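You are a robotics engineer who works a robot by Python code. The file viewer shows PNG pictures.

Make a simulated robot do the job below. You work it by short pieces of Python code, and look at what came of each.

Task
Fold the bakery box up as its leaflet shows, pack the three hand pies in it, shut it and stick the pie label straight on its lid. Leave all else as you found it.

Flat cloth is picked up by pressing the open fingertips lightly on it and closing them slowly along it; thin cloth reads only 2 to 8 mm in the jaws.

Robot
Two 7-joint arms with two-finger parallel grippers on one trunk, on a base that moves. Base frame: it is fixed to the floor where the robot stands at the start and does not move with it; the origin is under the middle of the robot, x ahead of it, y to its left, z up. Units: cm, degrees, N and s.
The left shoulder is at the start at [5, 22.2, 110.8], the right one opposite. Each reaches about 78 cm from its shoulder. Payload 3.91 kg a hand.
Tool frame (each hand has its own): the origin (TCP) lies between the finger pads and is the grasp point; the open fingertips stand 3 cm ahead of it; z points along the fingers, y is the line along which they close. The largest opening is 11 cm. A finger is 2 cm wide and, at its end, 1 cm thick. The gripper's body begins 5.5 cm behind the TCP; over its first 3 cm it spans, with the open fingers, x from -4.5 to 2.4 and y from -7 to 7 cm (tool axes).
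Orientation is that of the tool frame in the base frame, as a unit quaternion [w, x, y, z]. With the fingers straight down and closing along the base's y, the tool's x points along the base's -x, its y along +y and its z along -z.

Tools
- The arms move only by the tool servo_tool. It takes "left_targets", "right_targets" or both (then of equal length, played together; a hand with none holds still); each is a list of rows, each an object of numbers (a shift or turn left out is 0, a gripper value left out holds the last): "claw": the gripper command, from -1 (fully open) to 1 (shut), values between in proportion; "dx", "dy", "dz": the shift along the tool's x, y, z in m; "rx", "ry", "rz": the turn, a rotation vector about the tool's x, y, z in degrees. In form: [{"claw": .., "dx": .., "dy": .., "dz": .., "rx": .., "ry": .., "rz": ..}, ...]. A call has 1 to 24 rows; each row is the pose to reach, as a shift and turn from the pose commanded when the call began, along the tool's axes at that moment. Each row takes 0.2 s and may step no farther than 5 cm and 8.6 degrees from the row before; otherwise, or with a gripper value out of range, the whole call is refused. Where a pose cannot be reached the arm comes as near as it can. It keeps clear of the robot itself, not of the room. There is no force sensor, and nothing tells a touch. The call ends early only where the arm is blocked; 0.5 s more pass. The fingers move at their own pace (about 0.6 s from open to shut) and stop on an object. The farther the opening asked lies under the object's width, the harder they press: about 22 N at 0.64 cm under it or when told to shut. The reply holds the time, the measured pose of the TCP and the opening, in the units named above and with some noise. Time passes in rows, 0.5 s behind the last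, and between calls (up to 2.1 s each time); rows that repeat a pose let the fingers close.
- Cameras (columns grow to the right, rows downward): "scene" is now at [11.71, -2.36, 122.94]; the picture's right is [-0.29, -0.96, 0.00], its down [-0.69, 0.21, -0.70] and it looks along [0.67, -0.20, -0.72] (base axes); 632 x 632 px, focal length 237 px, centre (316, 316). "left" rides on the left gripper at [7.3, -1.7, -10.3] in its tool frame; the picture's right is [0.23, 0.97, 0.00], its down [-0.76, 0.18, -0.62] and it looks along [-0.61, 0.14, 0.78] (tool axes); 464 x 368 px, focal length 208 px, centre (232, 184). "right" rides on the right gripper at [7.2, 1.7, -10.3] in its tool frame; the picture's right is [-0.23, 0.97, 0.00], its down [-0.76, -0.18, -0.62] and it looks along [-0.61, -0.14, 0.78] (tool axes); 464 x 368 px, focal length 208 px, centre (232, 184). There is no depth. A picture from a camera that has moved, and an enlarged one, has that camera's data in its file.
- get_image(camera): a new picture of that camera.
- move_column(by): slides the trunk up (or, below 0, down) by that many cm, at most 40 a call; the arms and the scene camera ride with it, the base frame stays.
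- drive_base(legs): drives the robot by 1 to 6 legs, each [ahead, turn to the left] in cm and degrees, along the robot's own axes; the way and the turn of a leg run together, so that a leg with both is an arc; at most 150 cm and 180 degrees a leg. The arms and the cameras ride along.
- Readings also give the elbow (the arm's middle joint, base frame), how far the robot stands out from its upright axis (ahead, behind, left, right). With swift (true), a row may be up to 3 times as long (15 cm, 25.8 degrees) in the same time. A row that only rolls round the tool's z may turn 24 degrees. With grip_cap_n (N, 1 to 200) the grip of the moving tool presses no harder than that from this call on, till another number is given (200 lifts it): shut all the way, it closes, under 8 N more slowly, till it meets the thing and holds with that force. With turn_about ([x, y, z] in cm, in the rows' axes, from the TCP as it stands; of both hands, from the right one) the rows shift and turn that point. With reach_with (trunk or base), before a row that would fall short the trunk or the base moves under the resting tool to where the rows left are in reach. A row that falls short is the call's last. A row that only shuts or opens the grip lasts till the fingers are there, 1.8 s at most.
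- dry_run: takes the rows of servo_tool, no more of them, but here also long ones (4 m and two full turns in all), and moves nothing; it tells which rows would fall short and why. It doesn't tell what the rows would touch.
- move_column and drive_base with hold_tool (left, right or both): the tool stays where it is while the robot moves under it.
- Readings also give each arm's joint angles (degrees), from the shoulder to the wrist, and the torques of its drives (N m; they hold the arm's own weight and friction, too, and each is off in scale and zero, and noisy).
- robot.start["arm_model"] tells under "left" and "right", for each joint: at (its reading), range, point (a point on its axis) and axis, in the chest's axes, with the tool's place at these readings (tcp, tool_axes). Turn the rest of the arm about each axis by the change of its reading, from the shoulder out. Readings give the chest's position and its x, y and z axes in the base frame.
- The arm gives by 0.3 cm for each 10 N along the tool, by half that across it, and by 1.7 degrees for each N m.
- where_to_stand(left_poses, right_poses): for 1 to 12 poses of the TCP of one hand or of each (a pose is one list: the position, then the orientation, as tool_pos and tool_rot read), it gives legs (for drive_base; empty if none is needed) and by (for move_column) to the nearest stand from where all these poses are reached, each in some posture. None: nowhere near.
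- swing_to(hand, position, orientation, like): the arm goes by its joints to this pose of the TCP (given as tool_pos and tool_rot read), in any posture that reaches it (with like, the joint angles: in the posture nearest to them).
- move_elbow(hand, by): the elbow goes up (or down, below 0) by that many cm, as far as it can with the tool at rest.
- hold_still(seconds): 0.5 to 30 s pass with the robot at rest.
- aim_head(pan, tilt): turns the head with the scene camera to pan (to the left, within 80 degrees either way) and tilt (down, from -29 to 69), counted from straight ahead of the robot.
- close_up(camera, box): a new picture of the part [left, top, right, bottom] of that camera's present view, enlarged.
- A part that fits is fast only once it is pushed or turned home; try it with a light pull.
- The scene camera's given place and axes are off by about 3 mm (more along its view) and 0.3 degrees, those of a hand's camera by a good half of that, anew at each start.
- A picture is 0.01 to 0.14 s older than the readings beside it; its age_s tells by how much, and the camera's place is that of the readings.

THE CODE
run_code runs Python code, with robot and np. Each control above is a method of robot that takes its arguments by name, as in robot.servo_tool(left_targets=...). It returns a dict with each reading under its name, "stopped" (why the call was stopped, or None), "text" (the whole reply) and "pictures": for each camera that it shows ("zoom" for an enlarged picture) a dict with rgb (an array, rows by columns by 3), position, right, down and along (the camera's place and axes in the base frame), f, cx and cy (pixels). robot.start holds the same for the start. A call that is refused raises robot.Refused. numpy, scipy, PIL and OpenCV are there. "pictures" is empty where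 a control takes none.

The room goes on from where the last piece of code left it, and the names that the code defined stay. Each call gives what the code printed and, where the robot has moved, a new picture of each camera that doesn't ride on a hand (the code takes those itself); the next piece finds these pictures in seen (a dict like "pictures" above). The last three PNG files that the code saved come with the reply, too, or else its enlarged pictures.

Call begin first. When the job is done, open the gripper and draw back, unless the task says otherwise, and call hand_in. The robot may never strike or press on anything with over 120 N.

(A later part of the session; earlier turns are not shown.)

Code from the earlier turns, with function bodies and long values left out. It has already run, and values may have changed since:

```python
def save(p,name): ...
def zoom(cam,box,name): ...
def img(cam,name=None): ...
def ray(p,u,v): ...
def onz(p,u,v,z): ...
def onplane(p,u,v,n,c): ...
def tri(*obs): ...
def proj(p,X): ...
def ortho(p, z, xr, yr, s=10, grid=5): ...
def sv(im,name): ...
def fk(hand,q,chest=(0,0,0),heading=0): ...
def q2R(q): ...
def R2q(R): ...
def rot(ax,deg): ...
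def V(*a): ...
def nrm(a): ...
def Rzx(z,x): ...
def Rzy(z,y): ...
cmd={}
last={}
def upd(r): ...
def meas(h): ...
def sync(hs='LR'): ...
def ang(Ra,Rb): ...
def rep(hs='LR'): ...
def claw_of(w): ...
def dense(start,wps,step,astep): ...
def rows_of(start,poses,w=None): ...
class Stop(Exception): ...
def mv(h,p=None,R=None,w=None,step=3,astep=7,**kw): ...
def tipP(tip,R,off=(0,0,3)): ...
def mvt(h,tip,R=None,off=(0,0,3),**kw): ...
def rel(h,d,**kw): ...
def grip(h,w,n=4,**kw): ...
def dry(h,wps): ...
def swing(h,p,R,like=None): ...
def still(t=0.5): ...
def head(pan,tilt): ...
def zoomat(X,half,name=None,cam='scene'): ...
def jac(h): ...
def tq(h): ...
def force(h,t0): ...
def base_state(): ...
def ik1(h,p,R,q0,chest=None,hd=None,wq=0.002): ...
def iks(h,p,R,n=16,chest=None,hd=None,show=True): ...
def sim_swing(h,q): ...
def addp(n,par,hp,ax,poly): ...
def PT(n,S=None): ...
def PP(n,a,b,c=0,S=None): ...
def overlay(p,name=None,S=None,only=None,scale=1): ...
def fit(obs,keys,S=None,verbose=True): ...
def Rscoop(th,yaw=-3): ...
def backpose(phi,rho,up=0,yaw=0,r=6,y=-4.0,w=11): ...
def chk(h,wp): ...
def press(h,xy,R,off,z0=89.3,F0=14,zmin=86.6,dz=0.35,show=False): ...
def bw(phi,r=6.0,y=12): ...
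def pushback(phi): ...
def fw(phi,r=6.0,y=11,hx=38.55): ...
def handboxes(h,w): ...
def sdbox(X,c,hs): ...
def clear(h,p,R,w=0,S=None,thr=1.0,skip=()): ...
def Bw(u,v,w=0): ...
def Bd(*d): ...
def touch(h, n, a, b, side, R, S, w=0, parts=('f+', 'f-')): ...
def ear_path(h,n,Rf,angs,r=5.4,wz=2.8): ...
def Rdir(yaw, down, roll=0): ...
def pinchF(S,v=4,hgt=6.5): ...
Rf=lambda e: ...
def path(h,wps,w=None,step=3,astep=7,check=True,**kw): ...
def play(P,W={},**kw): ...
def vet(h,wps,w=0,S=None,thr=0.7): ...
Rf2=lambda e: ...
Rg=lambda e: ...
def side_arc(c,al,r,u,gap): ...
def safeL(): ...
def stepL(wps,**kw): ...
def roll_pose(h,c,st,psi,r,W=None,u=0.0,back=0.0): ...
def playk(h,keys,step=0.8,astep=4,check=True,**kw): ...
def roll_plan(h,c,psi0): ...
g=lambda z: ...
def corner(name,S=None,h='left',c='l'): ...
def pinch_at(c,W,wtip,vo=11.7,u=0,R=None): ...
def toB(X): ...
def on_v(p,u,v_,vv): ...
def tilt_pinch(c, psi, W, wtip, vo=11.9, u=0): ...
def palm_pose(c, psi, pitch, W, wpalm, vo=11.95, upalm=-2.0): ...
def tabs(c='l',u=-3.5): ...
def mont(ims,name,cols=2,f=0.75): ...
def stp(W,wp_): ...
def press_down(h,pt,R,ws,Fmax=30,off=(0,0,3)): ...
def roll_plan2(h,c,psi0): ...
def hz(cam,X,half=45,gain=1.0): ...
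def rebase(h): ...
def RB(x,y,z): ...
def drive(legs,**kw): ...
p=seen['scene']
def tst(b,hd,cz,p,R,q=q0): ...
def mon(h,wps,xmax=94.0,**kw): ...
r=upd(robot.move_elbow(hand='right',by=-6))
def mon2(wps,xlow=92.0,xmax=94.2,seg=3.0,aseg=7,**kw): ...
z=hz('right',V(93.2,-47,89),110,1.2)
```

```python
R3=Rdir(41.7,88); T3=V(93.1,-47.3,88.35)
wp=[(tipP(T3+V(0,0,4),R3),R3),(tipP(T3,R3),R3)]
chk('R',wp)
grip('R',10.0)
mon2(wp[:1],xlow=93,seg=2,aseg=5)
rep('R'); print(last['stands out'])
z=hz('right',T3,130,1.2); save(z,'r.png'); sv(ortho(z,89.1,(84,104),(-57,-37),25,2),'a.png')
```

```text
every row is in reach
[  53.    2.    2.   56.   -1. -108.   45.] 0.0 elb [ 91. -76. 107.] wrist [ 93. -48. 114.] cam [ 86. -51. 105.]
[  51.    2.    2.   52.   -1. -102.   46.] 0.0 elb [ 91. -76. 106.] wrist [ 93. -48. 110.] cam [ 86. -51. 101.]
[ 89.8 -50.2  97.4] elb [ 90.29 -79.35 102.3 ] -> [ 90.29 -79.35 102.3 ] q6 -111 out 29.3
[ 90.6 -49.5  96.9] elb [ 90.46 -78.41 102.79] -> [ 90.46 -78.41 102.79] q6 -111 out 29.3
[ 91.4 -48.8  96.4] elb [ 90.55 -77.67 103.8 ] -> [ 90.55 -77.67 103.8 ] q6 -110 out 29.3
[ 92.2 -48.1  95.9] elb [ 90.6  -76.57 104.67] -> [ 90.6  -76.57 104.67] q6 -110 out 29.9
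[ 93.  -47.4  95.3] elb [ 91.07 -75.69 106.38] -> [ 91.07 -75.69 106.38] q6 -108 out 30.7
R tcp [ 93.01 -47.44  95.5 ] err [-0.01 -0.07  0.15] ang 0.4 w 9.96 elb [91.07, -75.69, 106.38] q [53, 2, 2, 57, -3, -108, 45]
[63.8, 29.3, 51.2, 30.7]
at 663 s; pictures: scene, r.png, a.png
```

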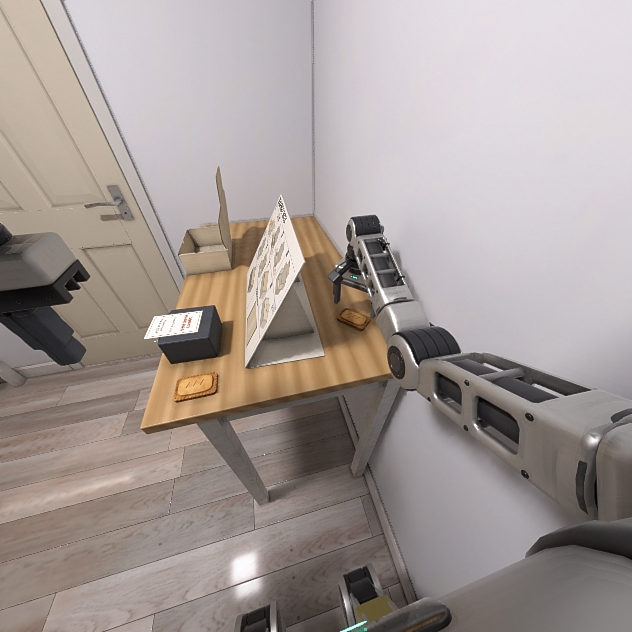

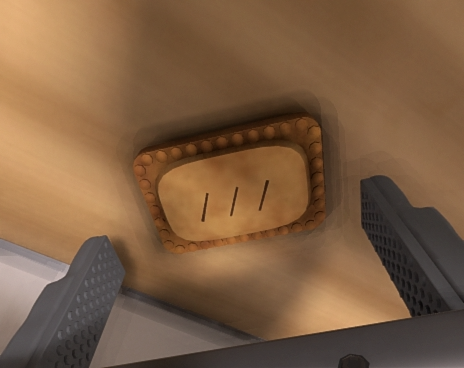

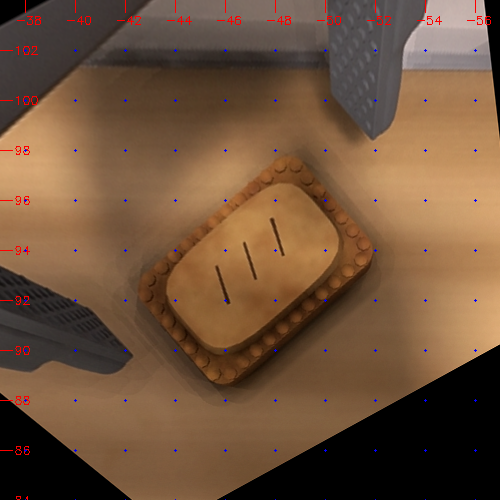

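```python
T3=V(93.2,-47.2,88.25)
mvt('R',T3+V(0,0,1),R3,step=1.0); mvt('R',T3,R3,step=0.4); rep('R')
a=hz('right',T3,120,1.2)['rgb']
grip('R',0,n=6,grip_cap_n=6); rep('R'); G3=meas('R')
b=hz('right',T3,120,1.2)['rgb']
rel('R',(0,0,3),step=0.6); rep('R')
c=hz('right',T3+V(0,0,3),120,1.2)['rgb']
mont([a,b,c],'a.png',2,1)
```

```text
R tcp [ 93.12 -47.34  91.36] err [-0.   -0.07  0.11] ang 0.5 w 9.96 elb [91.11, -76.44, 105.6] q [51, 2, 3, 52, -3, -102, 45]
R tcp [ 93.22 -47.45  91.37] err [ 0.1  -0.18  0.12] ang 0.4 w 8.55 elb [91.11, -76.44, 105.6] q [51, 2, 3, 52, -3, -102, 45]
R tcp [ 93.18 -47.34  94.33] err [ 0.06 -0.07  0.08] ang 0.4 w 8.55 elb [91.28, -75.94, 106.51] q [53, 2, 3, 55, -3, -106, 45]
at 670 s; pictures: scene, a.png
```

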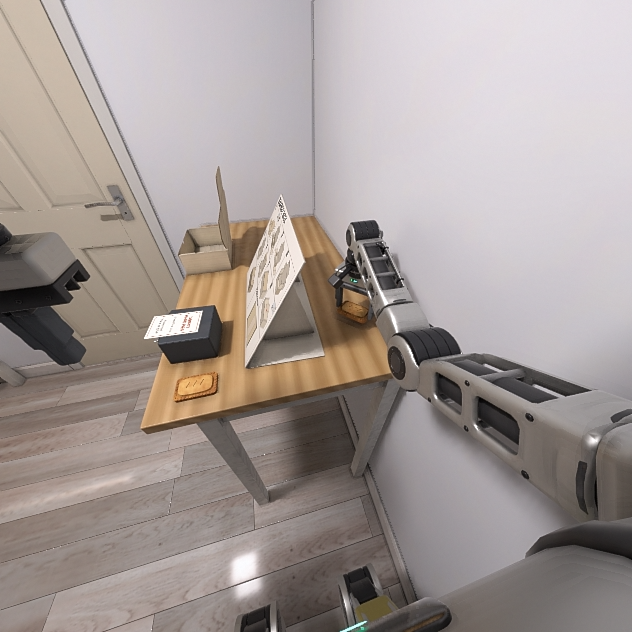

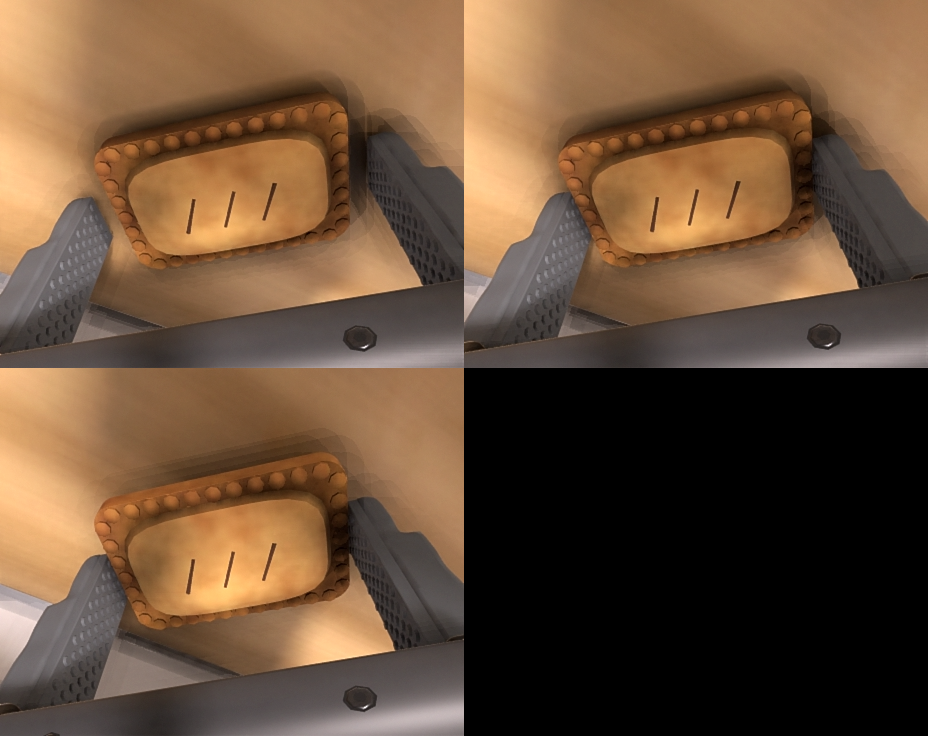

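```python
mon2([(V(91,-49,96),Rdir(55,80))],xlow=92.5,seg=2,aseg=5)
drive([[-9,0]]); rep('R')
wp=[(V(88,-63,95.5),Rdir(70,70)),(V(85,-69.5,95.5),Rdir(85,62))]
chk('R',wp)
mon2(wp,xlow=92.5,seg=2.5,aseg=5)
head(10,45); print(last['stands out'])
```

```text
[ 92.6 -47.7  94.7] elb [ 90.92 -76.34 105.32] -> [ 90.92 -76.34 105.32] q6 -107 out 30.3
[ 92.1 -48.1  95.1] elb [ 90.78 -76.91 104.3 ] -> [ 90.78 -76.91 104.3 ] q6 -108 out 29.9
[ 91.5 -48.6  95.6] elb [ 90.51 -77.57 104.01] -> [ 90.51 -77.57 104.01] q6 -109 out 29.3
[ 91. -49.  96.] elb [ 90.62 -78.18 103.02] -> [ 90.62 -78.18 103.02] q6 -110 out 29.3
None at [  68.08 -114.53  122.8 ] hd 90.4 [61.0, 29.3, 51.2, 29.3]
R tcp [ 91.05 -57.93  95.99] err [0. 0. 0.] ang 0.0 w 8.55 elb [90.9, -87.31, 103.32] q [45, 1, -3, 73, -3, -110, 36]
every row is in reach
[  30.    3.  -11.   98.   -2. -109.   29.] 0.0 elb [ 91. -93.  98.] wrist [ 86. -69. 113.] cam [ 83. -72. 103.]
[  16.    7.  -17.  119.    1. -106.   23.] 0.0 elb [ 93. -99.  95.] wrist [ 84. -78. 112.] cam [ 82. -81. 101.]
[ 90.3 -59.2  95.9] elb [ 90.63 -88.2  101.63] -> [ 90.63 -88.2  101.63] q6 -110 out 29.3
[ 89.5 -60.5  95.7] elb [ 90.84 -89.9  100.36] -> [ 90.84 -89.9  100.36] q6 -110 out 29.3
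[ 88.8 -61.7  95.6] elb [ 90.7  -91.23  99.1 ] -> [ 90.7  -91.23  99.1 ] q6 -110 out 29.3
[ 88.  -63.   95.5] elb [ 91.05 -92.85  98.02] -> [ 91.05 -92.85  98.02] q6 -109 out 29.3
[ 87.2 -64.6  95.5] elb [ 91.57 -94.75  97.16] -> [ 91.57 -94.75  97.16] q6 -109 out 29.3
[ 86.5 -66.2  95.5] elb [ 91.83 -96.16  96.66] -> [ 91.83 -96.16  96.66] q6 -108 out 29.3
[ 85.8 -67.9  95.5] elb [ 92.39 -97.98  95.63] -> [ 92.39 -97.98  95.63] q6 -107 out 29.5
[ 85.  -69.5  95.5] elb [ 92.8  -99.23  94.64] -> [ 92.8  -99.23  94.64] q6 -106 out 30.1
[48.0, 29.3, 51.2, 30.1]
at 683 s; pictures: scene
```

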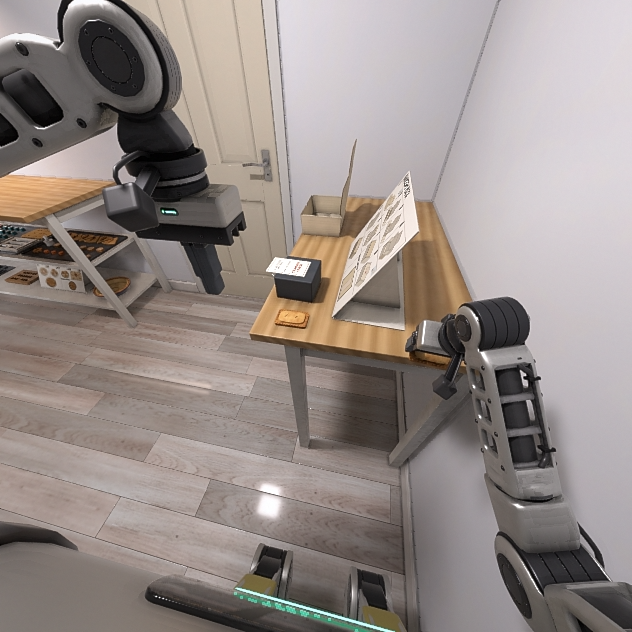

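```python
mon2([(V(84,-70.5,99),Rdir(88,58))],xlow=92.5,seg=2.5,aseg=5)
drive([[0,22]]); img('scene','a.png')
drive([[0,38]]); rep()
head(0,40)
```

```text
[ 84.5 -70.   97.2] elb [ 92.68 -99.43  94.61] -> [ 92.68 -99.43  94.61] q6 -107 out 30.3
[ 84.  -70.5  99. ] elb [ 92.67 -99.08  95.05] -> [ 92.67 -99.08  95.05] q6 -109 out 30.3
None at [  67.98 -114.65  122.77] hd 112.4 [46.8, 29.3, 51.2, 30.3]
None at [  68.   -114.61  122.77] hd 150.5 [46.9, 29.3, 51.1, 30.3]
L tcp [  26.75 -114.16  116.07] err [0. 0. 0.] ang 0.0 w 0.0 elb [24.7, -141.27, 126.76] q [100, 53, -76, 118, 106, -106, 69]
R tcp [ 37.69 -78.64  99.05] err [0. 0. 0.] ang 0.0 w 8.55 elb [66.73, -85.31, 94.98] q [17, 6, -17, 124, 0, -109, 20]
at 691 s; pictures: scene, a.png
```

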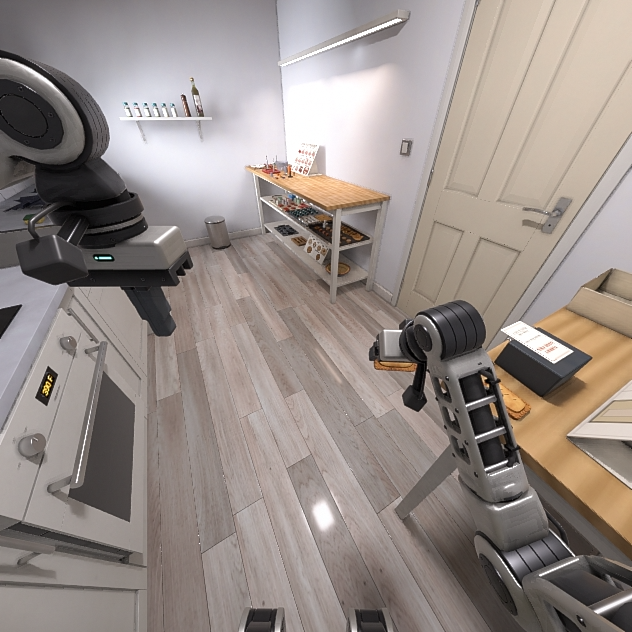

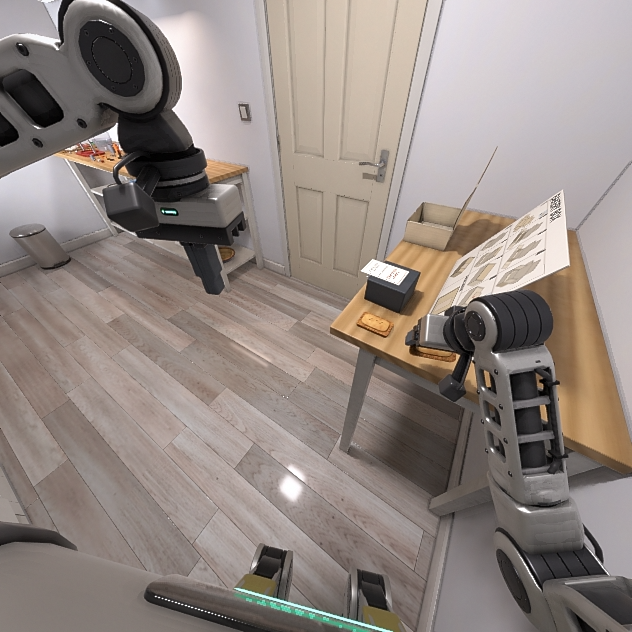

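```python
drive([[0,5.5],[60,0]]); rep('R')
r=upd(robot.move_elbow(hand='right',by=12)); print(r['stopped']); rep('R')
r=upd(robot.move_elbow(hand='right',by=14)); print(r['stopped']); rep('R')
z=hz('right',meas('R')[0]+meas('R')[1][:,2]*3,120,1.2); save(z,'r.png')
```

```text
None at [ 12.85 -90.41 122.76] hd 156.2 [46.9, 29.3, 51.1, 30.3]
R tcp [-20.87 -57.37  99.08] err [0. 0. 0.] ang 0.0 w 8.55 elb [8.73, -61.72, 94.92] q [17, 6, -17, 125, 0, -109, 20]
None
R tcp [-20.86 -57.36  99.08] err [0.01 0.01 0.  ] ang 0.0 w 8.55 elb [9.29, -43.8, 106.89] q [44, 42, -54, 124, 33, -96, 64]
None
R tcp [-20.85 -57.36  99.1 ] err [0.02 0.01 0.02] ang 0.0 w 8.55 elb [6.32, -39.96, 120.59] q [87, 49, -102, 125, 48, -76, 87]
at 698 s; pictures: scene, r.png
```

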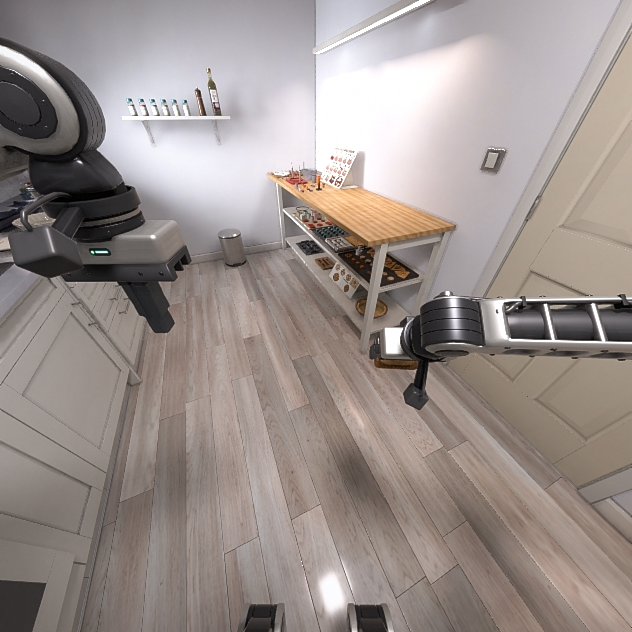

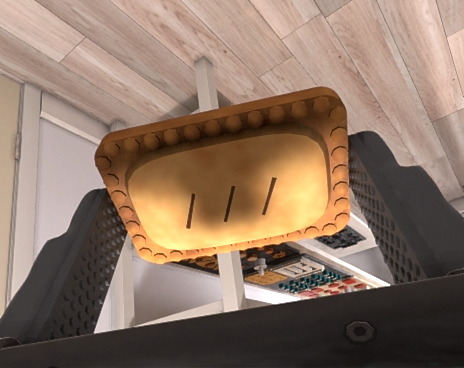

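```python
c,hd=base_state()
wp=[(RB(42,-16,102),Rdir(hd+20,78)),(RB(40,-14,106),Rdir(hd+68.2,88))]
chk('R',wp); path('R',wp,step=1.5,astep=4); rep('R')
c,hd=base_state(); d=V(-15,-30.2)-c[:2]; a=np.degrees(np.arctan2(d[1],d[0]))
drive([[0,a-hd],[np.linalg.norm(d),0]])
c,hd=base_state(); d=V(6.5,-21.5)-c[:2]; a=np.degrees(np.arctan2(d[1],d[0]))
drive([[0,a-hd]]); rep()
head(5,40)
```

```text
every row is in reach
[ 91.  49. -94. 118.  79. -79.  50.] 0.0 elb [  7. -40. 122.] wrist [-15. -59. 121.] cam [-10. -61. 111.]
[ 94.  43. -90. 113.  94. -90.   2.] 0.0 elb [  4. -41. 124.] wrist [-17. -61. 125.] cam [-11. -57. 116.]
R tcp [-17.87 -61.3  105.89] err [ 0.09 -0.04 -0.11] ang 0.2 w 8.55 elb [4.03, -41.34, 125.76] q [98, 43, -95, 113, 96, -86, 2]
None at [-14.02 -28.86 122.5 ] hd 113.8 [45.9, 29.3, 51.1, 47.2]
None at [-14.05 -28.81 122.5 ] hd 19.3 [45.9, 29.3, 51.1, 47.1]
L tcp [ 13.29   1.77 116.04] err [0. 0. 0.] ang 0.0 w 0.0 elb [-5.68, 21.31, 126.37] q [100, 52, -75, 118, 106, -107, 69]
R tcp [ 28.22 -28.96 106.01] err [0. 0. 0.] ang 0.0 w 8.55 elb [25.94, -58.75, 125.52] q [98, 43, -95, 114, 96, -86, 2]
at 715 s; pictures: scene
```

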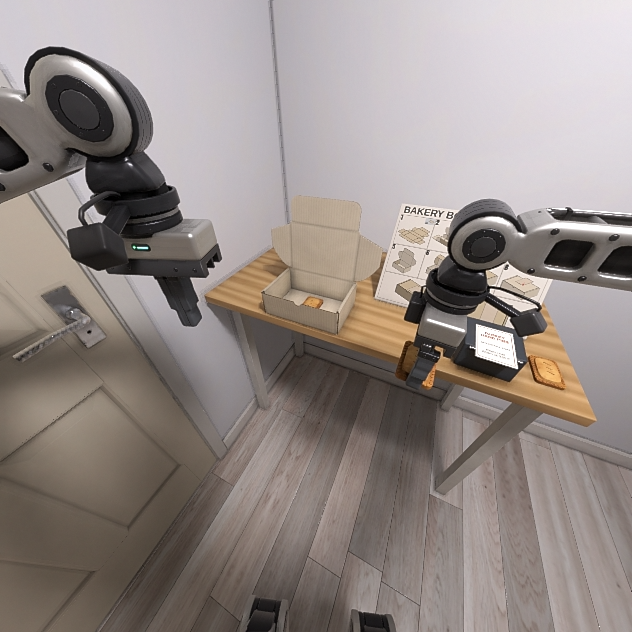

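```python
drive([[22,0]]); rep()
head(8,45)
z=zoomat(V(53,2.4,100),95); overlay(z,'a.png')
```

```text
None at [  6.84 -21.59 122.37] hd 19.2 [45.9, 29.3, 51.1, 47.2]
L tcp [ 34.26   8.87 116.  ] err [0. 0. 0.] ang 0.0 w 0.0 elb [15.12, 28.54, 126.44] q [100, 52, -75, 118, 106, -107, 69]
R tcp [ 49.19 -21.73 105.85] err [0. 0. 0.] ang 0.0 w 8.55 elb [46.6, -51.27, 125.65] q [98, 43, -95, 114, 96, -86, 2]
at 718 s; pictures: scene, a.png
```

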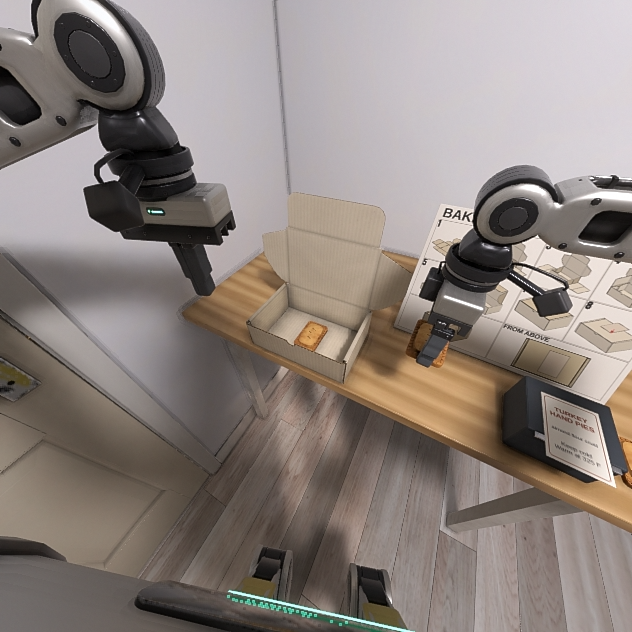

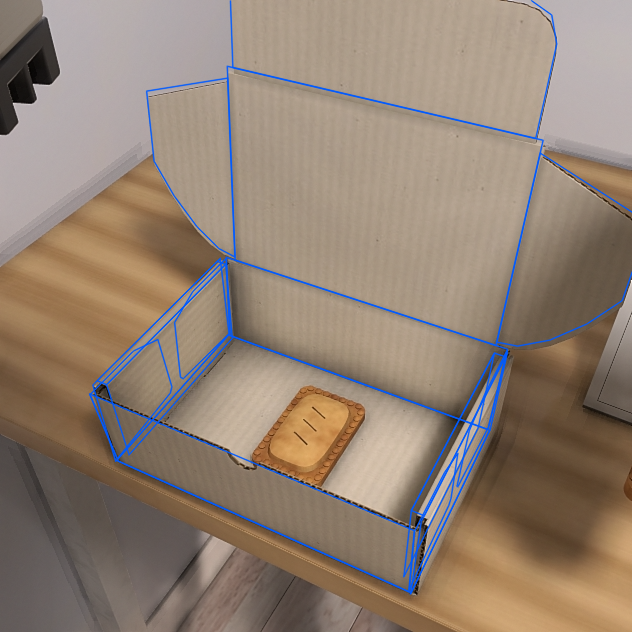

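```python
Rb=Rdir(90,88)
Tb=Bw(0.4,6.5,0.0); print(Tb)
wp=[(V(50.5,-12,104),Rb),(V(51.3,8.9,103),Rb)]
print(vet('R',wp+[(tipP(Tb+V(0,0,0.3),Rb),Rb)],9.6,thr=0.8))
chk('R',wp+[(tipP(Tb+V(0,0,0.3),Rb),Rb)])
path('R',wp,step=1.5); rep('R')
p=img('right'); overlay(p,'r.png',scale=1.5)
sv(ortho(p,89.4,(41,62),(-11,16),25,2),'a.png')
```

```text
[51.7   8.9  88.27]
  near [51.7   8.8  91.57] [('f+', 'base', 0.3), ('f-', 'base', 0.3), ('block', 'Pl', 0.6), ('block', 'Il', 0.6), ('f+', 'table', 0.5), ('f-', 'table', 0.5)]
False
right hand would fall short: row 2, 3 (row 2: joint 2 at its end (1 is at the shoulder); short by 1.1 cm and 0.0 degrees; no clear posture reaches the last pose from here; it does with the base 10.0 cm ahead and 0.0 to the left; it does with the tool turned by [30.0, 0.0, 0.0] degrees about the base axes; with reach_with the robot looks for a place from which the rows are in reach)
[ 95.  24. -95.  95.  94. -84.   0.] 0.0 elb [ 49. -41. 125.] wrist [ 50. -13. 123.] cam [ 49. -20. 114.]
[ 89. -21. -90.  33.  90. -85. -17.] 1.06 elb [ 40. -20. 122.] wrist [ 51.   7. 122.] cam [ 50.   1. 113.]
[ 76. -21. -90.  30.  79. -75. -19.] 1.77 elb [ 40. -20. 116.] wrist [ 51.   6. 111.] cam [ 50.   1. 102.]
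Traceback (most recent call last):
  File "code158", line 6, in <module>
    path('R',wp,step=1.5); rep('R')
    ~~~~^^^^^^^^^^^^^^^^^
  File "code68", line 7, in path
    if 'every row is in reach' not in t: raise Stop('dry: '+t)
                                         ^^^^^^^^^^^^^^^^^^^^^
Stop: dry: right hand would fall short: row 21 (row 21: joint 2 at its end (1 is at the shoulder); short by 1.2 cm and 0.0 degrees; no clear posture reaches the last pose from here; it does with the base 10.0 cm ahead and 0.0 to the left and the trunk moved by -15.0; it does with the tool turned by [11.0, -11.0, 0.0] degrees about the base axes; with reach_with the robot looks for a place from which the rows are in reach)
at 718 s; pictures: scene
```

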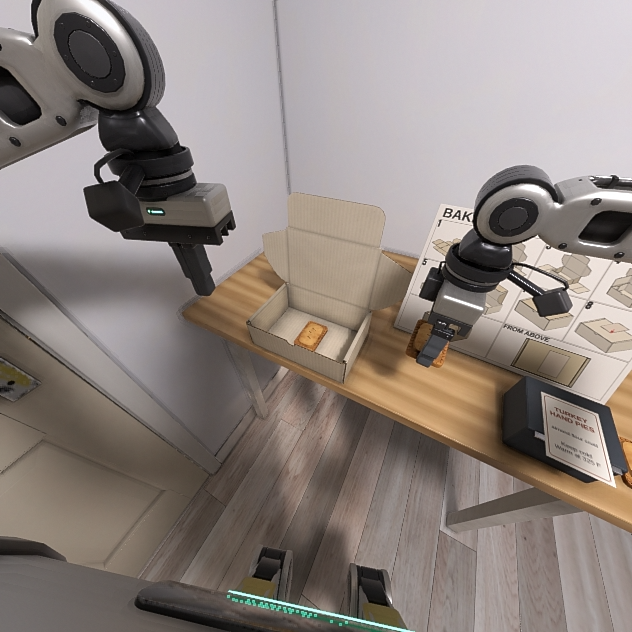

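```python
r=upd(robot.move_elbow(hand='left',by=9)); print(r['stopped']); rep('L')
for b,hd in (((10.5,-20),25),((12,-19.5),22),((12,-19.5),26)):
    for p in (V(51.3,8.9,103),V(51.7,8.8,91.6)):
        tst(b,hd,122.4,p,Rb,np.array(last['right_joint angles']))
```

```text
None
L tcp [ 34.27   8.88 116.03] err [0.01 0.01 0.03] ang 0.0 w 0.0 elb [11.56, 26.85, 135.49] q [133, 51, -114, 118, 118, -87, 61]
(10.5, -20) 25 122.4 [ 92.  -7. -95.  56.  95. -85.  -2.] e 0.00 elb [ 49. -20. 123.] wr [ 51.   8. 122.]
(10.5, -20) 25 122.4 [  80.  -10. -101.   49.   89.  -75.   -5.] e 0.00 elb [ 47. -20. 117.] wr [ 52.   8. 111.]
(12, -19.5) 22 122.4 [ 92. -11. -95.  57.  95. -85.  -1.] e 0.00 elb [ 49. -20. 123.] wr [ 51.   8. 122.]
(12, -19.5) 22 122.4 [  80.  -13. -101.   50.   88.  -75.   -4.] e 0.00 elb [ 48. -20. 117.] wr [ 52.   8. 111.]
(12, -19.5) 26 122.4 [ 93.  -4. -95.  63.  95. -84.   3.] e 0.00 elb [ 51. -21. 124.] wr [ 51.   8. 122.]
(12, -19.5) 26 122.4 [  81.   -6. -101.   57.   88.  -75.    0.] e 0.00 elb [ 50. -20. 117.] wr [ 52.   8. 111.]
at 719 s; pictures: scene
```

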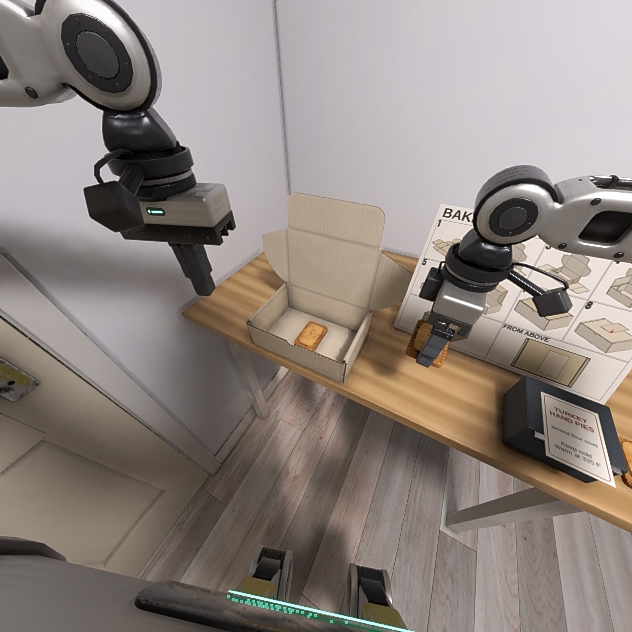

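```python
drive([[4,4]],hold_tool='both'); rep()
chk('R',wp+[(tipP(Tb+V(0,0,0.3),Rb),Rb)])
path('R',wp,step=1.5); rep('R')
p=img('right'); overlay(p,'r.png',scale=1.5)
sv(ortho(p,89.4,(41,62),(-11,16),25,2),'a.png')
```

```text
None at [ 10.45 -20.17 122.4 ] hd 23.3 [40.9, 29.3, 50.1, 50.5]
L tcp [ 34.29   8.84 116.  ] err [0. 0. 0.] ang 0.0 w 0.0 elb [12.36, 27.82, 136.33] q [133, 49, -112, 123, 119, -86, 65]
R tcp [ 49.15 -21.82 105.8 ] err [0. 0. 0.] ang 0.0 w 8.55 elb [50.7, -51.28, 125.25] q [99, 52, -94, 126, 95, -87, 10]
every row is in reach
[ 95.  32. -95. 109.  93. -84.  10.] 0.0 elb [ 53. -41. 125.] wrist [ 50. -13. 123.] cam [ 49. -20. 114.]
[ 92. -11. -94.  52.  94. -85.  -4.] 0.0 elb [ 47. -20. 123.] wrist [ 51.   8. 122.] cam [ 50.   1. 113.]
[  80.  -13. -101.   45.   89.  -75.   -8.] 0.0 elb [ 46. -19. 117.] wrist [ 52.   8. 111.] cam [ 50.   1. 102.]
R tcp [ 51.29   8.94 103.21] err [-0.01  0.04  0.21] ang 0.3 w 8.55 elb [47.3, -20.25, 123.18] q [91, -11, -93, 53, 92, -86, -4]
at 726 s; pictures: scene, r.png, a.png
```

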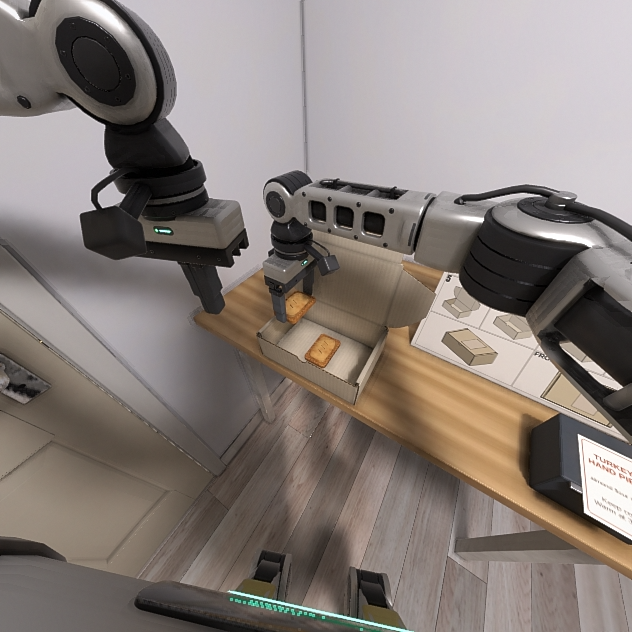

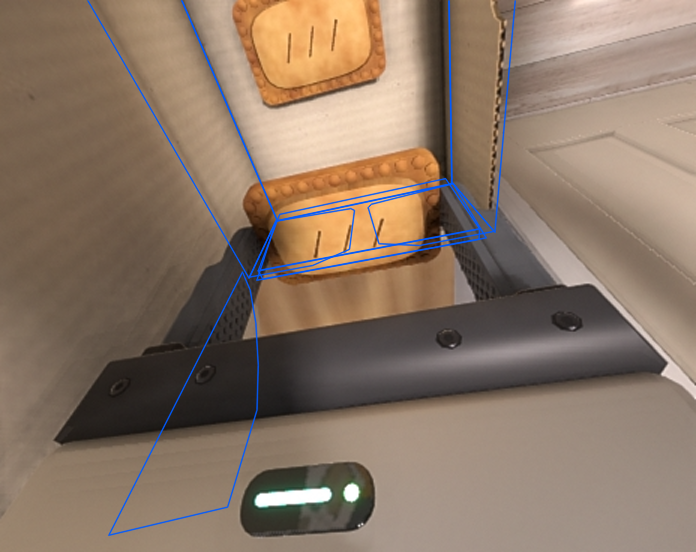

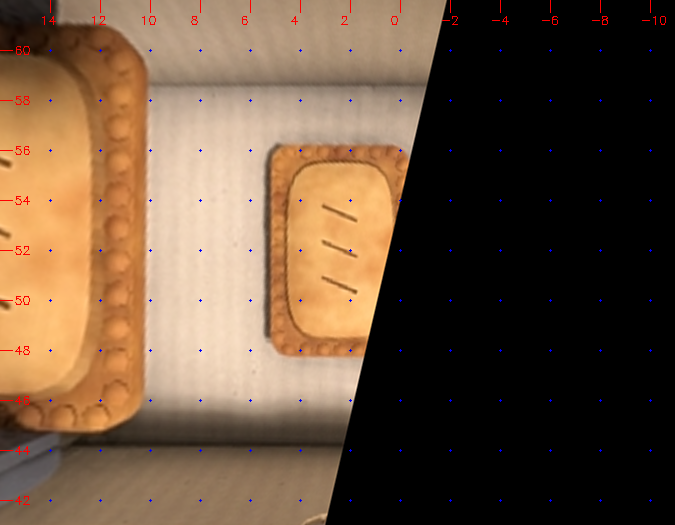

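```python
P=meas('R')[0]
z=hz('right',P+V(0,0,-2.3),120); sv(ortho(z,P[2]-2.27,(44,58),(3,15),35,1),'a.png')
mvt('R',V(51.7,8.7,90.5),Rb,step=1.2); rep('R')
p=img('right'); overlay(p,'r.png',scale=1.5)
```

```text
R tcp [51.66  8.72 93.53] err [-0.04  0.12  0.03] ang 0.3 w 8.55 elb [46.59, -20.26, 117.85] q [80, -12, -97, 48, 86, -78, -6]
at 729 s; pictures: scene, a.png, r.png
```

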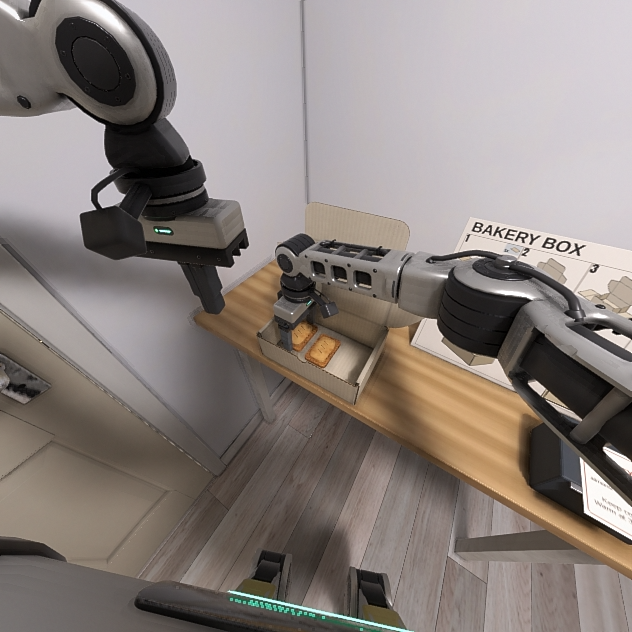

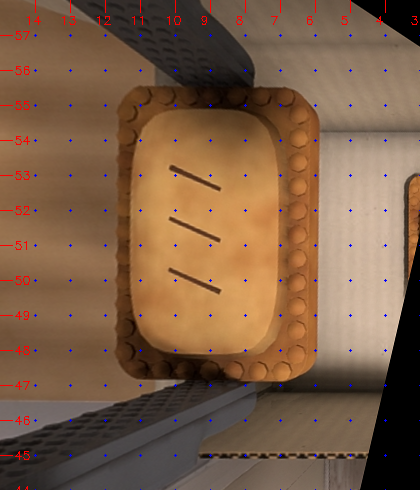

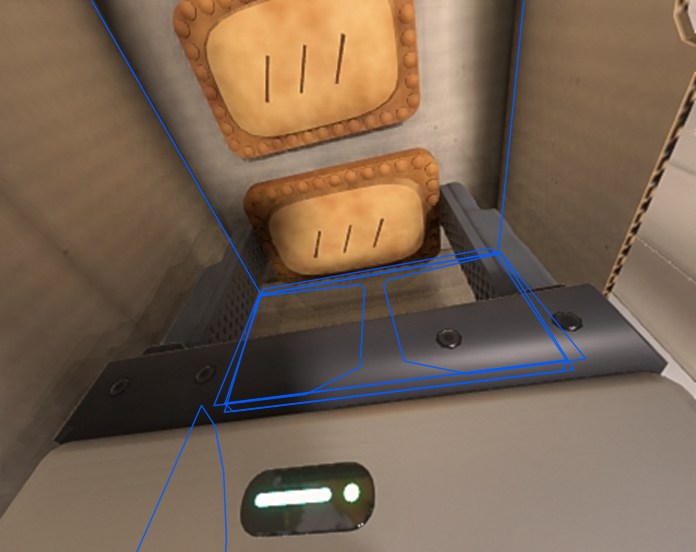

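```python
mvt('R',V(51.8,8.65,89.2),Rb,step=0.6); mvt('R',V(51.8,8.65,88.63),Rb,step=0.25); rep('R')
grip('R',9.7)
rel('R',(0,0,3),step=0.8); mv('R',V(51,7,103),Rb,step=2); rep('R')
p=img('right'); overlay(p,'r.png',scale=1.5)
sv(ortho(p,89.4,(41,62),(-6,16),25,2),'a.png')
```

```text
R tcp [51.95  8.59 91.77] err [0.15 0.04 0.14] ang 0.3 w 8.55 elb [46.2, -19.86, 116.74] q [78, -13, -97, 45, 85, -76, -8]
R tcp [ 51.06   7.21 103.1 ] err [0.06 0.21 0.1 ] ang 0.1 w 9.67 elb [48.81, -22.06, 123.55] q [91, -6, -93, 60, 93, -86, -1]
at 734 s; pictures: scene, r.png, a.png
```

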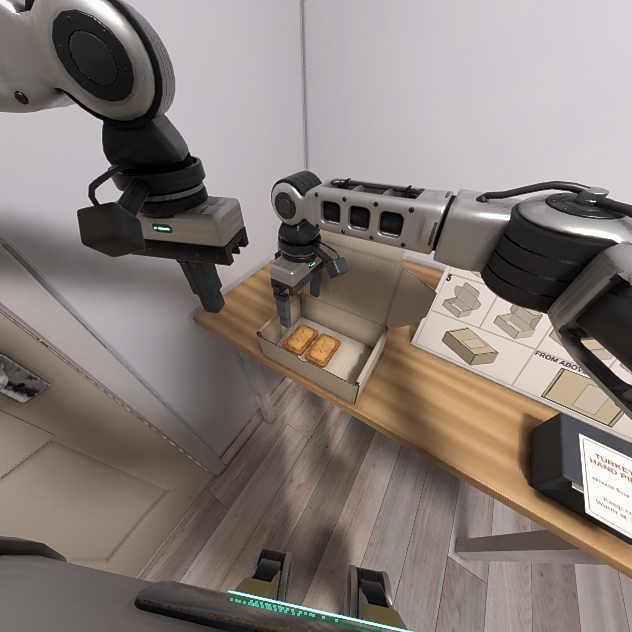

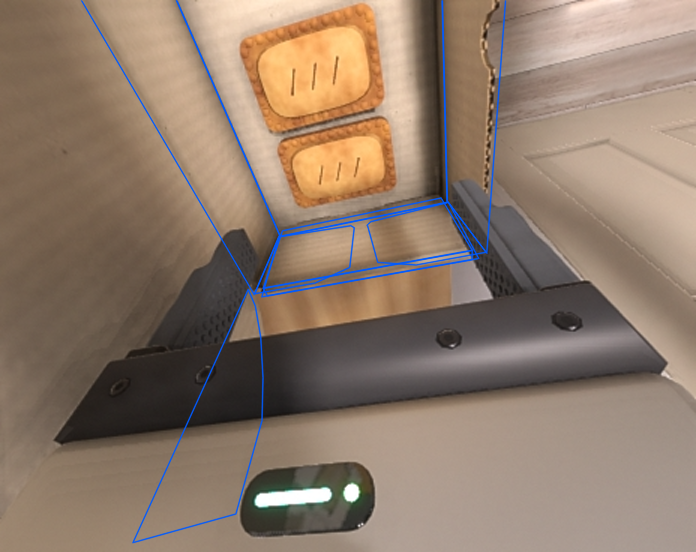

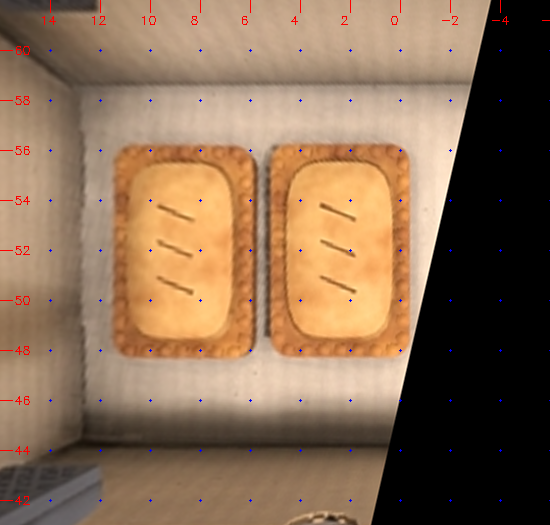

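```python
wp=[(V(49,-15,106),Rb),(V(48,-40,107),Rb),(V(51,-59.3,104),Rb),(tipP(V(52.1,-59.3,92.5),Rb),Rb),(tipP(V(52.1,-59.3,88.3),Rb),Rb)]
chk('R',wp)
```

```text
every row is in reach
[ 95.  38. -91. 117.  94. -88.  12.] 0.0 elb [ 53. -44. 125.] wrist [ 49. -16. 125.] cam [ 47. -23. 116.]
[ 98.  95. -89. 139.  97. -94. -23.] 0.0 elb [ 35. -66. 123.] wrist [ 48. -41. 126.] cam [ 46. -48. 117.]
[ 95. 118. -92. 116.  91. -92. -69.] 0.0 elb [ 23. -69. 122.] wrist [ 51. -60. 123.] cam [ 49. -67. 114.]
[  92.  114. -107.  111.   85.  -75.  -69.] 0.0 elb [ 25. -68. 122.] wrist [ 52. -60. 114.] cam [ 50. -67. 106.]
[  91.  111. -115.  108.   84.  -66.  -68.] 0.0 elb [ 27. -68. 122.] wrist [ 52. -60. 110.] cam [ 50. -67. 101.]
at 734 s; pictures: scene
```

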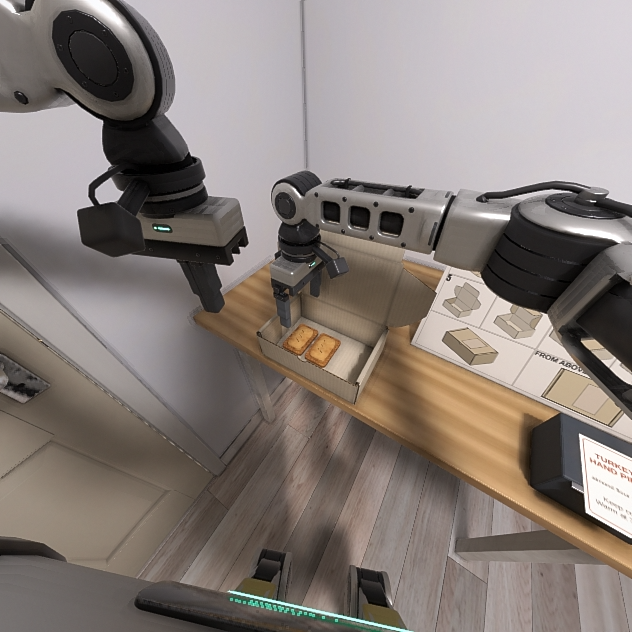

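```python
wp=[(V(49.5,-15,106),Rb),(V(51,-40,107),Rb),(V(52,-59.8,104),Rb)]
mon('R',wp,xmax=66)
grip('R',10.2)
mvt('R',V(52.1,-59.8,94),Rb,step=1.5); rep('R')
head(-50,50)
z=hz('right',V(52.1,-59.3,89),130,1.0); save(z,'r.png'); sv(ortho(z,89.1,(42,62),(-70,-50),25,2),'a.png')
```

```text
[ 50.5  -0.3 104. ] elb [ 52.41 -29.86 123.67] chest z 123.0
[ 50.   -7.7 105. ] elb [ 53.6  -36.82 124.32] chest z 123.0
[ 49.5 -15.  106. ] elb [ 53.16 -44.2  125.21] chest z 123.3
[ 49.9 -21.2 106.2] elb [ 51.   -50.44 124.85] chest z 123.3
[ 50.2 -27.5 106.5] elb [ 47.8  -56.73 124.19] chest z 123.3
[ 50.6 -33.8 106.8] elb [ 42.7  -62.02 123.76] chest z 123.3
[ 51. -40. 107.] elb [ 36.67 -65.57 123.65] chest z 123.3
[ 51.3 -46.6 106. ] elb [ 31.13 -67.28 122.35] chest z 122.5
[ 51.7 -53.2 105. ] elb [ 27.   -68.34 122.27] chest z 122.5
[ 52.  -59.8 104. ] elb [ 24.31 -68.38 122.17] chest z 122.2
R tcp [ 52.22 -59.77  97.19] err [0.12 0.13 0.19] ang 0.2 w 10.17 elb [25.33, -68.25, 122.21] q [88, 114, -100, 112, 88, -78, -70]
at 749 s; pictures: scene, r.png, a.png
```

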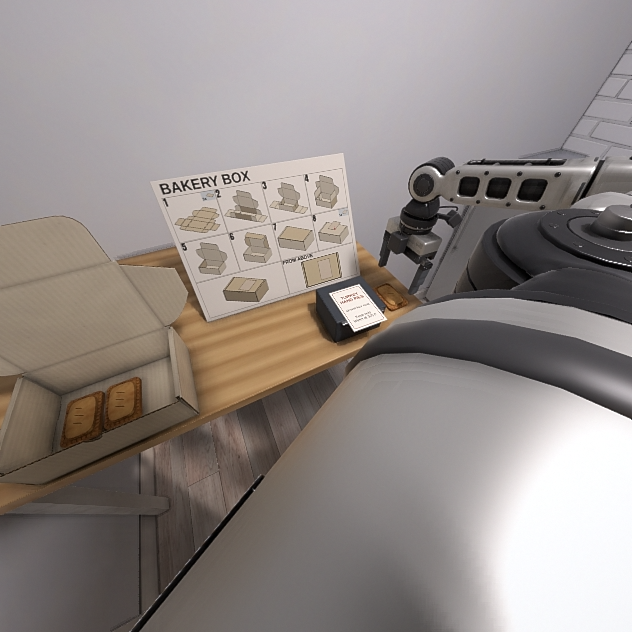

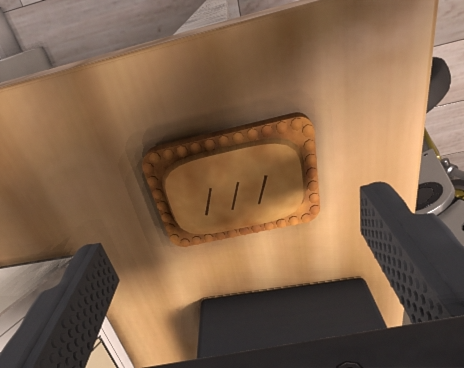

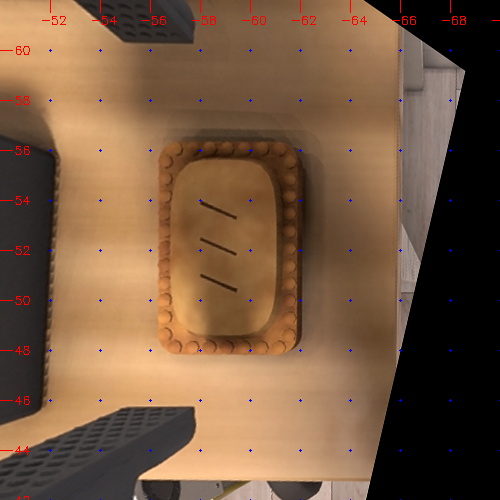

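```python
T=V(52.0,-59.25,88.25)
mvt('R',T+V(0,0,1),Rb,step=1.0); mvt('R',T,Rb,step=0.4); rep('R')
grip('R',0,n=6,grip_cap_n=6); rep('R'); G2=meas('R')
b=hz('right',T,120,1.0)['rgb']
rel('R',(0,0,3),step=0.6); rep('R')
c=hz('right',T+V(0,0,3),120,1.0)['rgb']
mont([b,c],'a.png',2,1)
```

```text
R tcp [ 52.23 -59.15  91.36] err [0.23 0.2  0.11] ang 0.2 w 10.17 elb [27.18, -68.48, 122.23] q [84, 110, -109, 109, 86, -66, -68]
R tcp [ 52.23 -59.16  91.36] err [0.23 0.19 0.11] ang 0.2 w 8.56 elb [27.18, -68.48, 122.23] q [84, 110, -109, 109, 86, -66, -68]
R tcp [ 51.97 -59.23  94.42] err [-0.03  0.12  0.17] ang 0.2 w 8.56 elb [25.79, -68.04, 122.55] q [84, 113, -102, 112, 88, -72, -69]
at 755 s; pictures: scene, a.png
```

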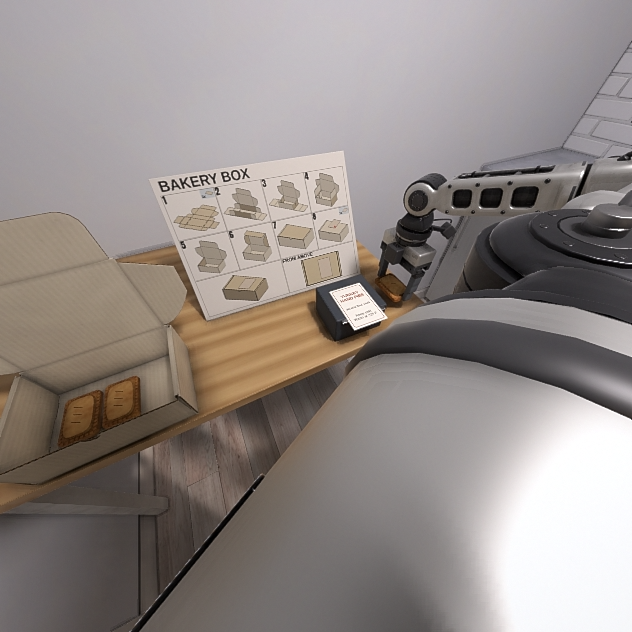

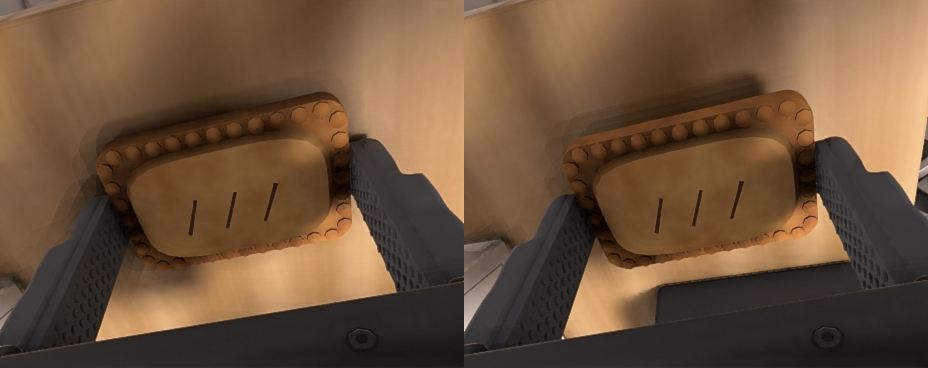

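```python
wp=[(V(52,-59.5,106),Rb),(V(51.5,-40,106),Rb),(V(50.5,-18,105),Rb),(V(51.3,-3.9,103),Rb)]
path('R',wp,step=1.5); rep('R')
print(vet('R',[(tipP(V(51.8,-3.9,88.63),Rb),Rb)],9.7,thr=0.6))
head(8,45)
mvt('R',V(51.8,-3.9,91),Rb,step=1.2); rep('R')
p=img('right'); overlay(p,'r.png',scale=1.5)
P=meas('R')[0]
z=hz('right',P+V(0,0,-2.3),120); sv(ortho(z,P[2]-2.27,(44,58),(-10,2),35,1),'a.png')
```

```text
R tcp [ 51.38  -3.87 103.25] err [0.08 0.03 0.25] ang 0.2 w 8.56 elb [52.81, -32.93, 118.62] q [84, 16, -81, 91, 84, -96, 7]
  near [51.8  -4.   91.63] [('f+', 'base', 0.3), ('f-', 'base', 0.3), ('f+', 'table', 0.6), ('f-', 'table', 0.6)]
False
R tcp [51.85 -3.62 94.06] err [0.05 0.38 0.06] ang 0.2 w 8.56 elb [52.41, -33.38, 114.13] q [75, 16, -86, 88, 76, -87, 4]
at 769 s; pictures: scene, r.png, a.png
```

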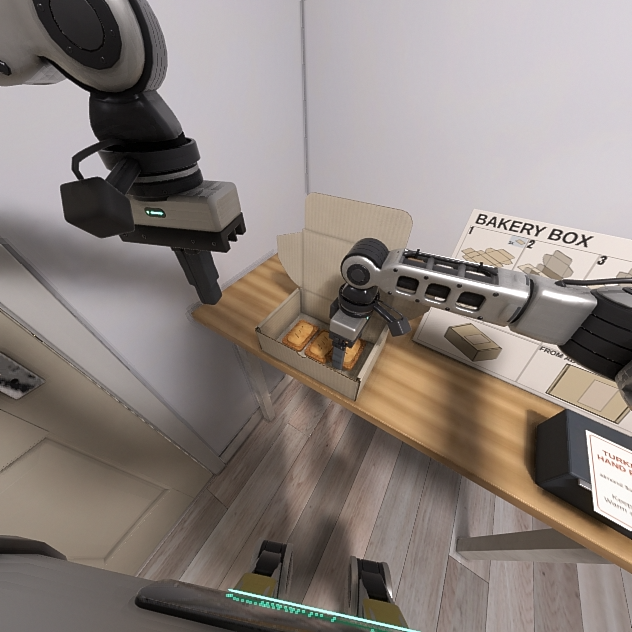

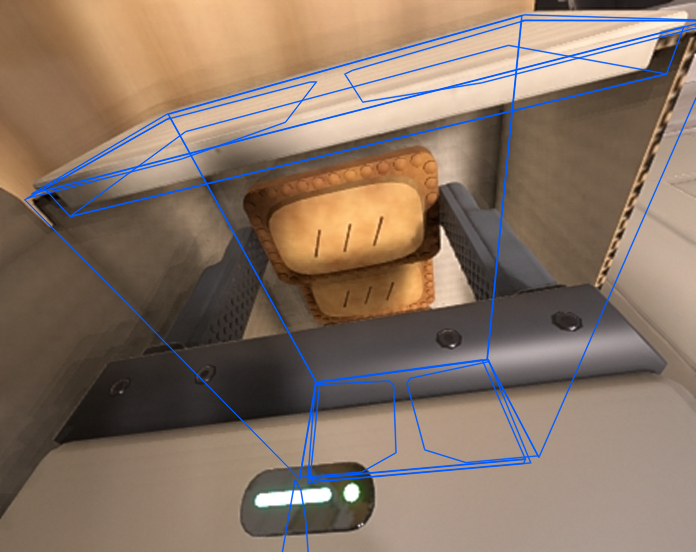

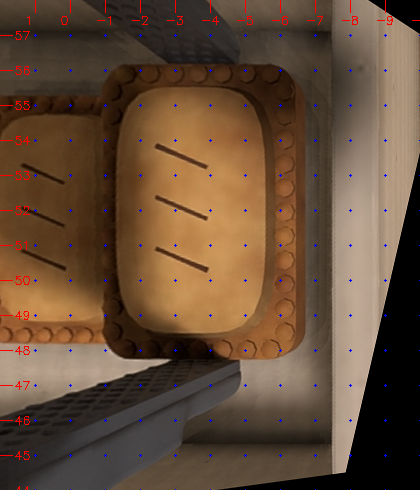

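```python
mvt('R',V(51.8,-4.0,89.2),Rb,step=0.6); mvt('R',V(51.8,-4.0,88.63),Rb,step=0.25); rep('R')
grip('R',9.7)
rel('R',(0,0,3),step=0.8); mv('R',V(50.5,-3,105),Rb,step=2); rep('R')
p=img('right'); overlay(p,'r.png',scale=1.5)
sv(ortho(p,89.4,(41,62),(-11,16),25,2),'a.png')
mv('R',V(46,-22,108),Rb,step=2.5); rep('R')
```

```text
R tcp [51.92 -3.99 91.73] err [0.12 0.11 0.1 ] ang 0.2 w 8.56 elb [52.13, -33.61, 112.48] q [73, 16, -87, 87, 74, -85, 4]
R tcp [ 50.73  -3.02 105.2 ] err [ 0.23 -0.02  0.2 ] ang 0.2 w 9.69 elb [52.94, -32.36, 119.13] q [85, 14, -79, 90, 85, -98, 8]
R tcp [ 46.05 -21.8  108.21] err [0.05 0.2  0.21] ang 0.2 w 9.69 elb [51.38, -50.03, 119.88] q [83, 49, -70, 131, 96, -102, 15]
at 777 s; pictures: scene, r.png, a.png
```

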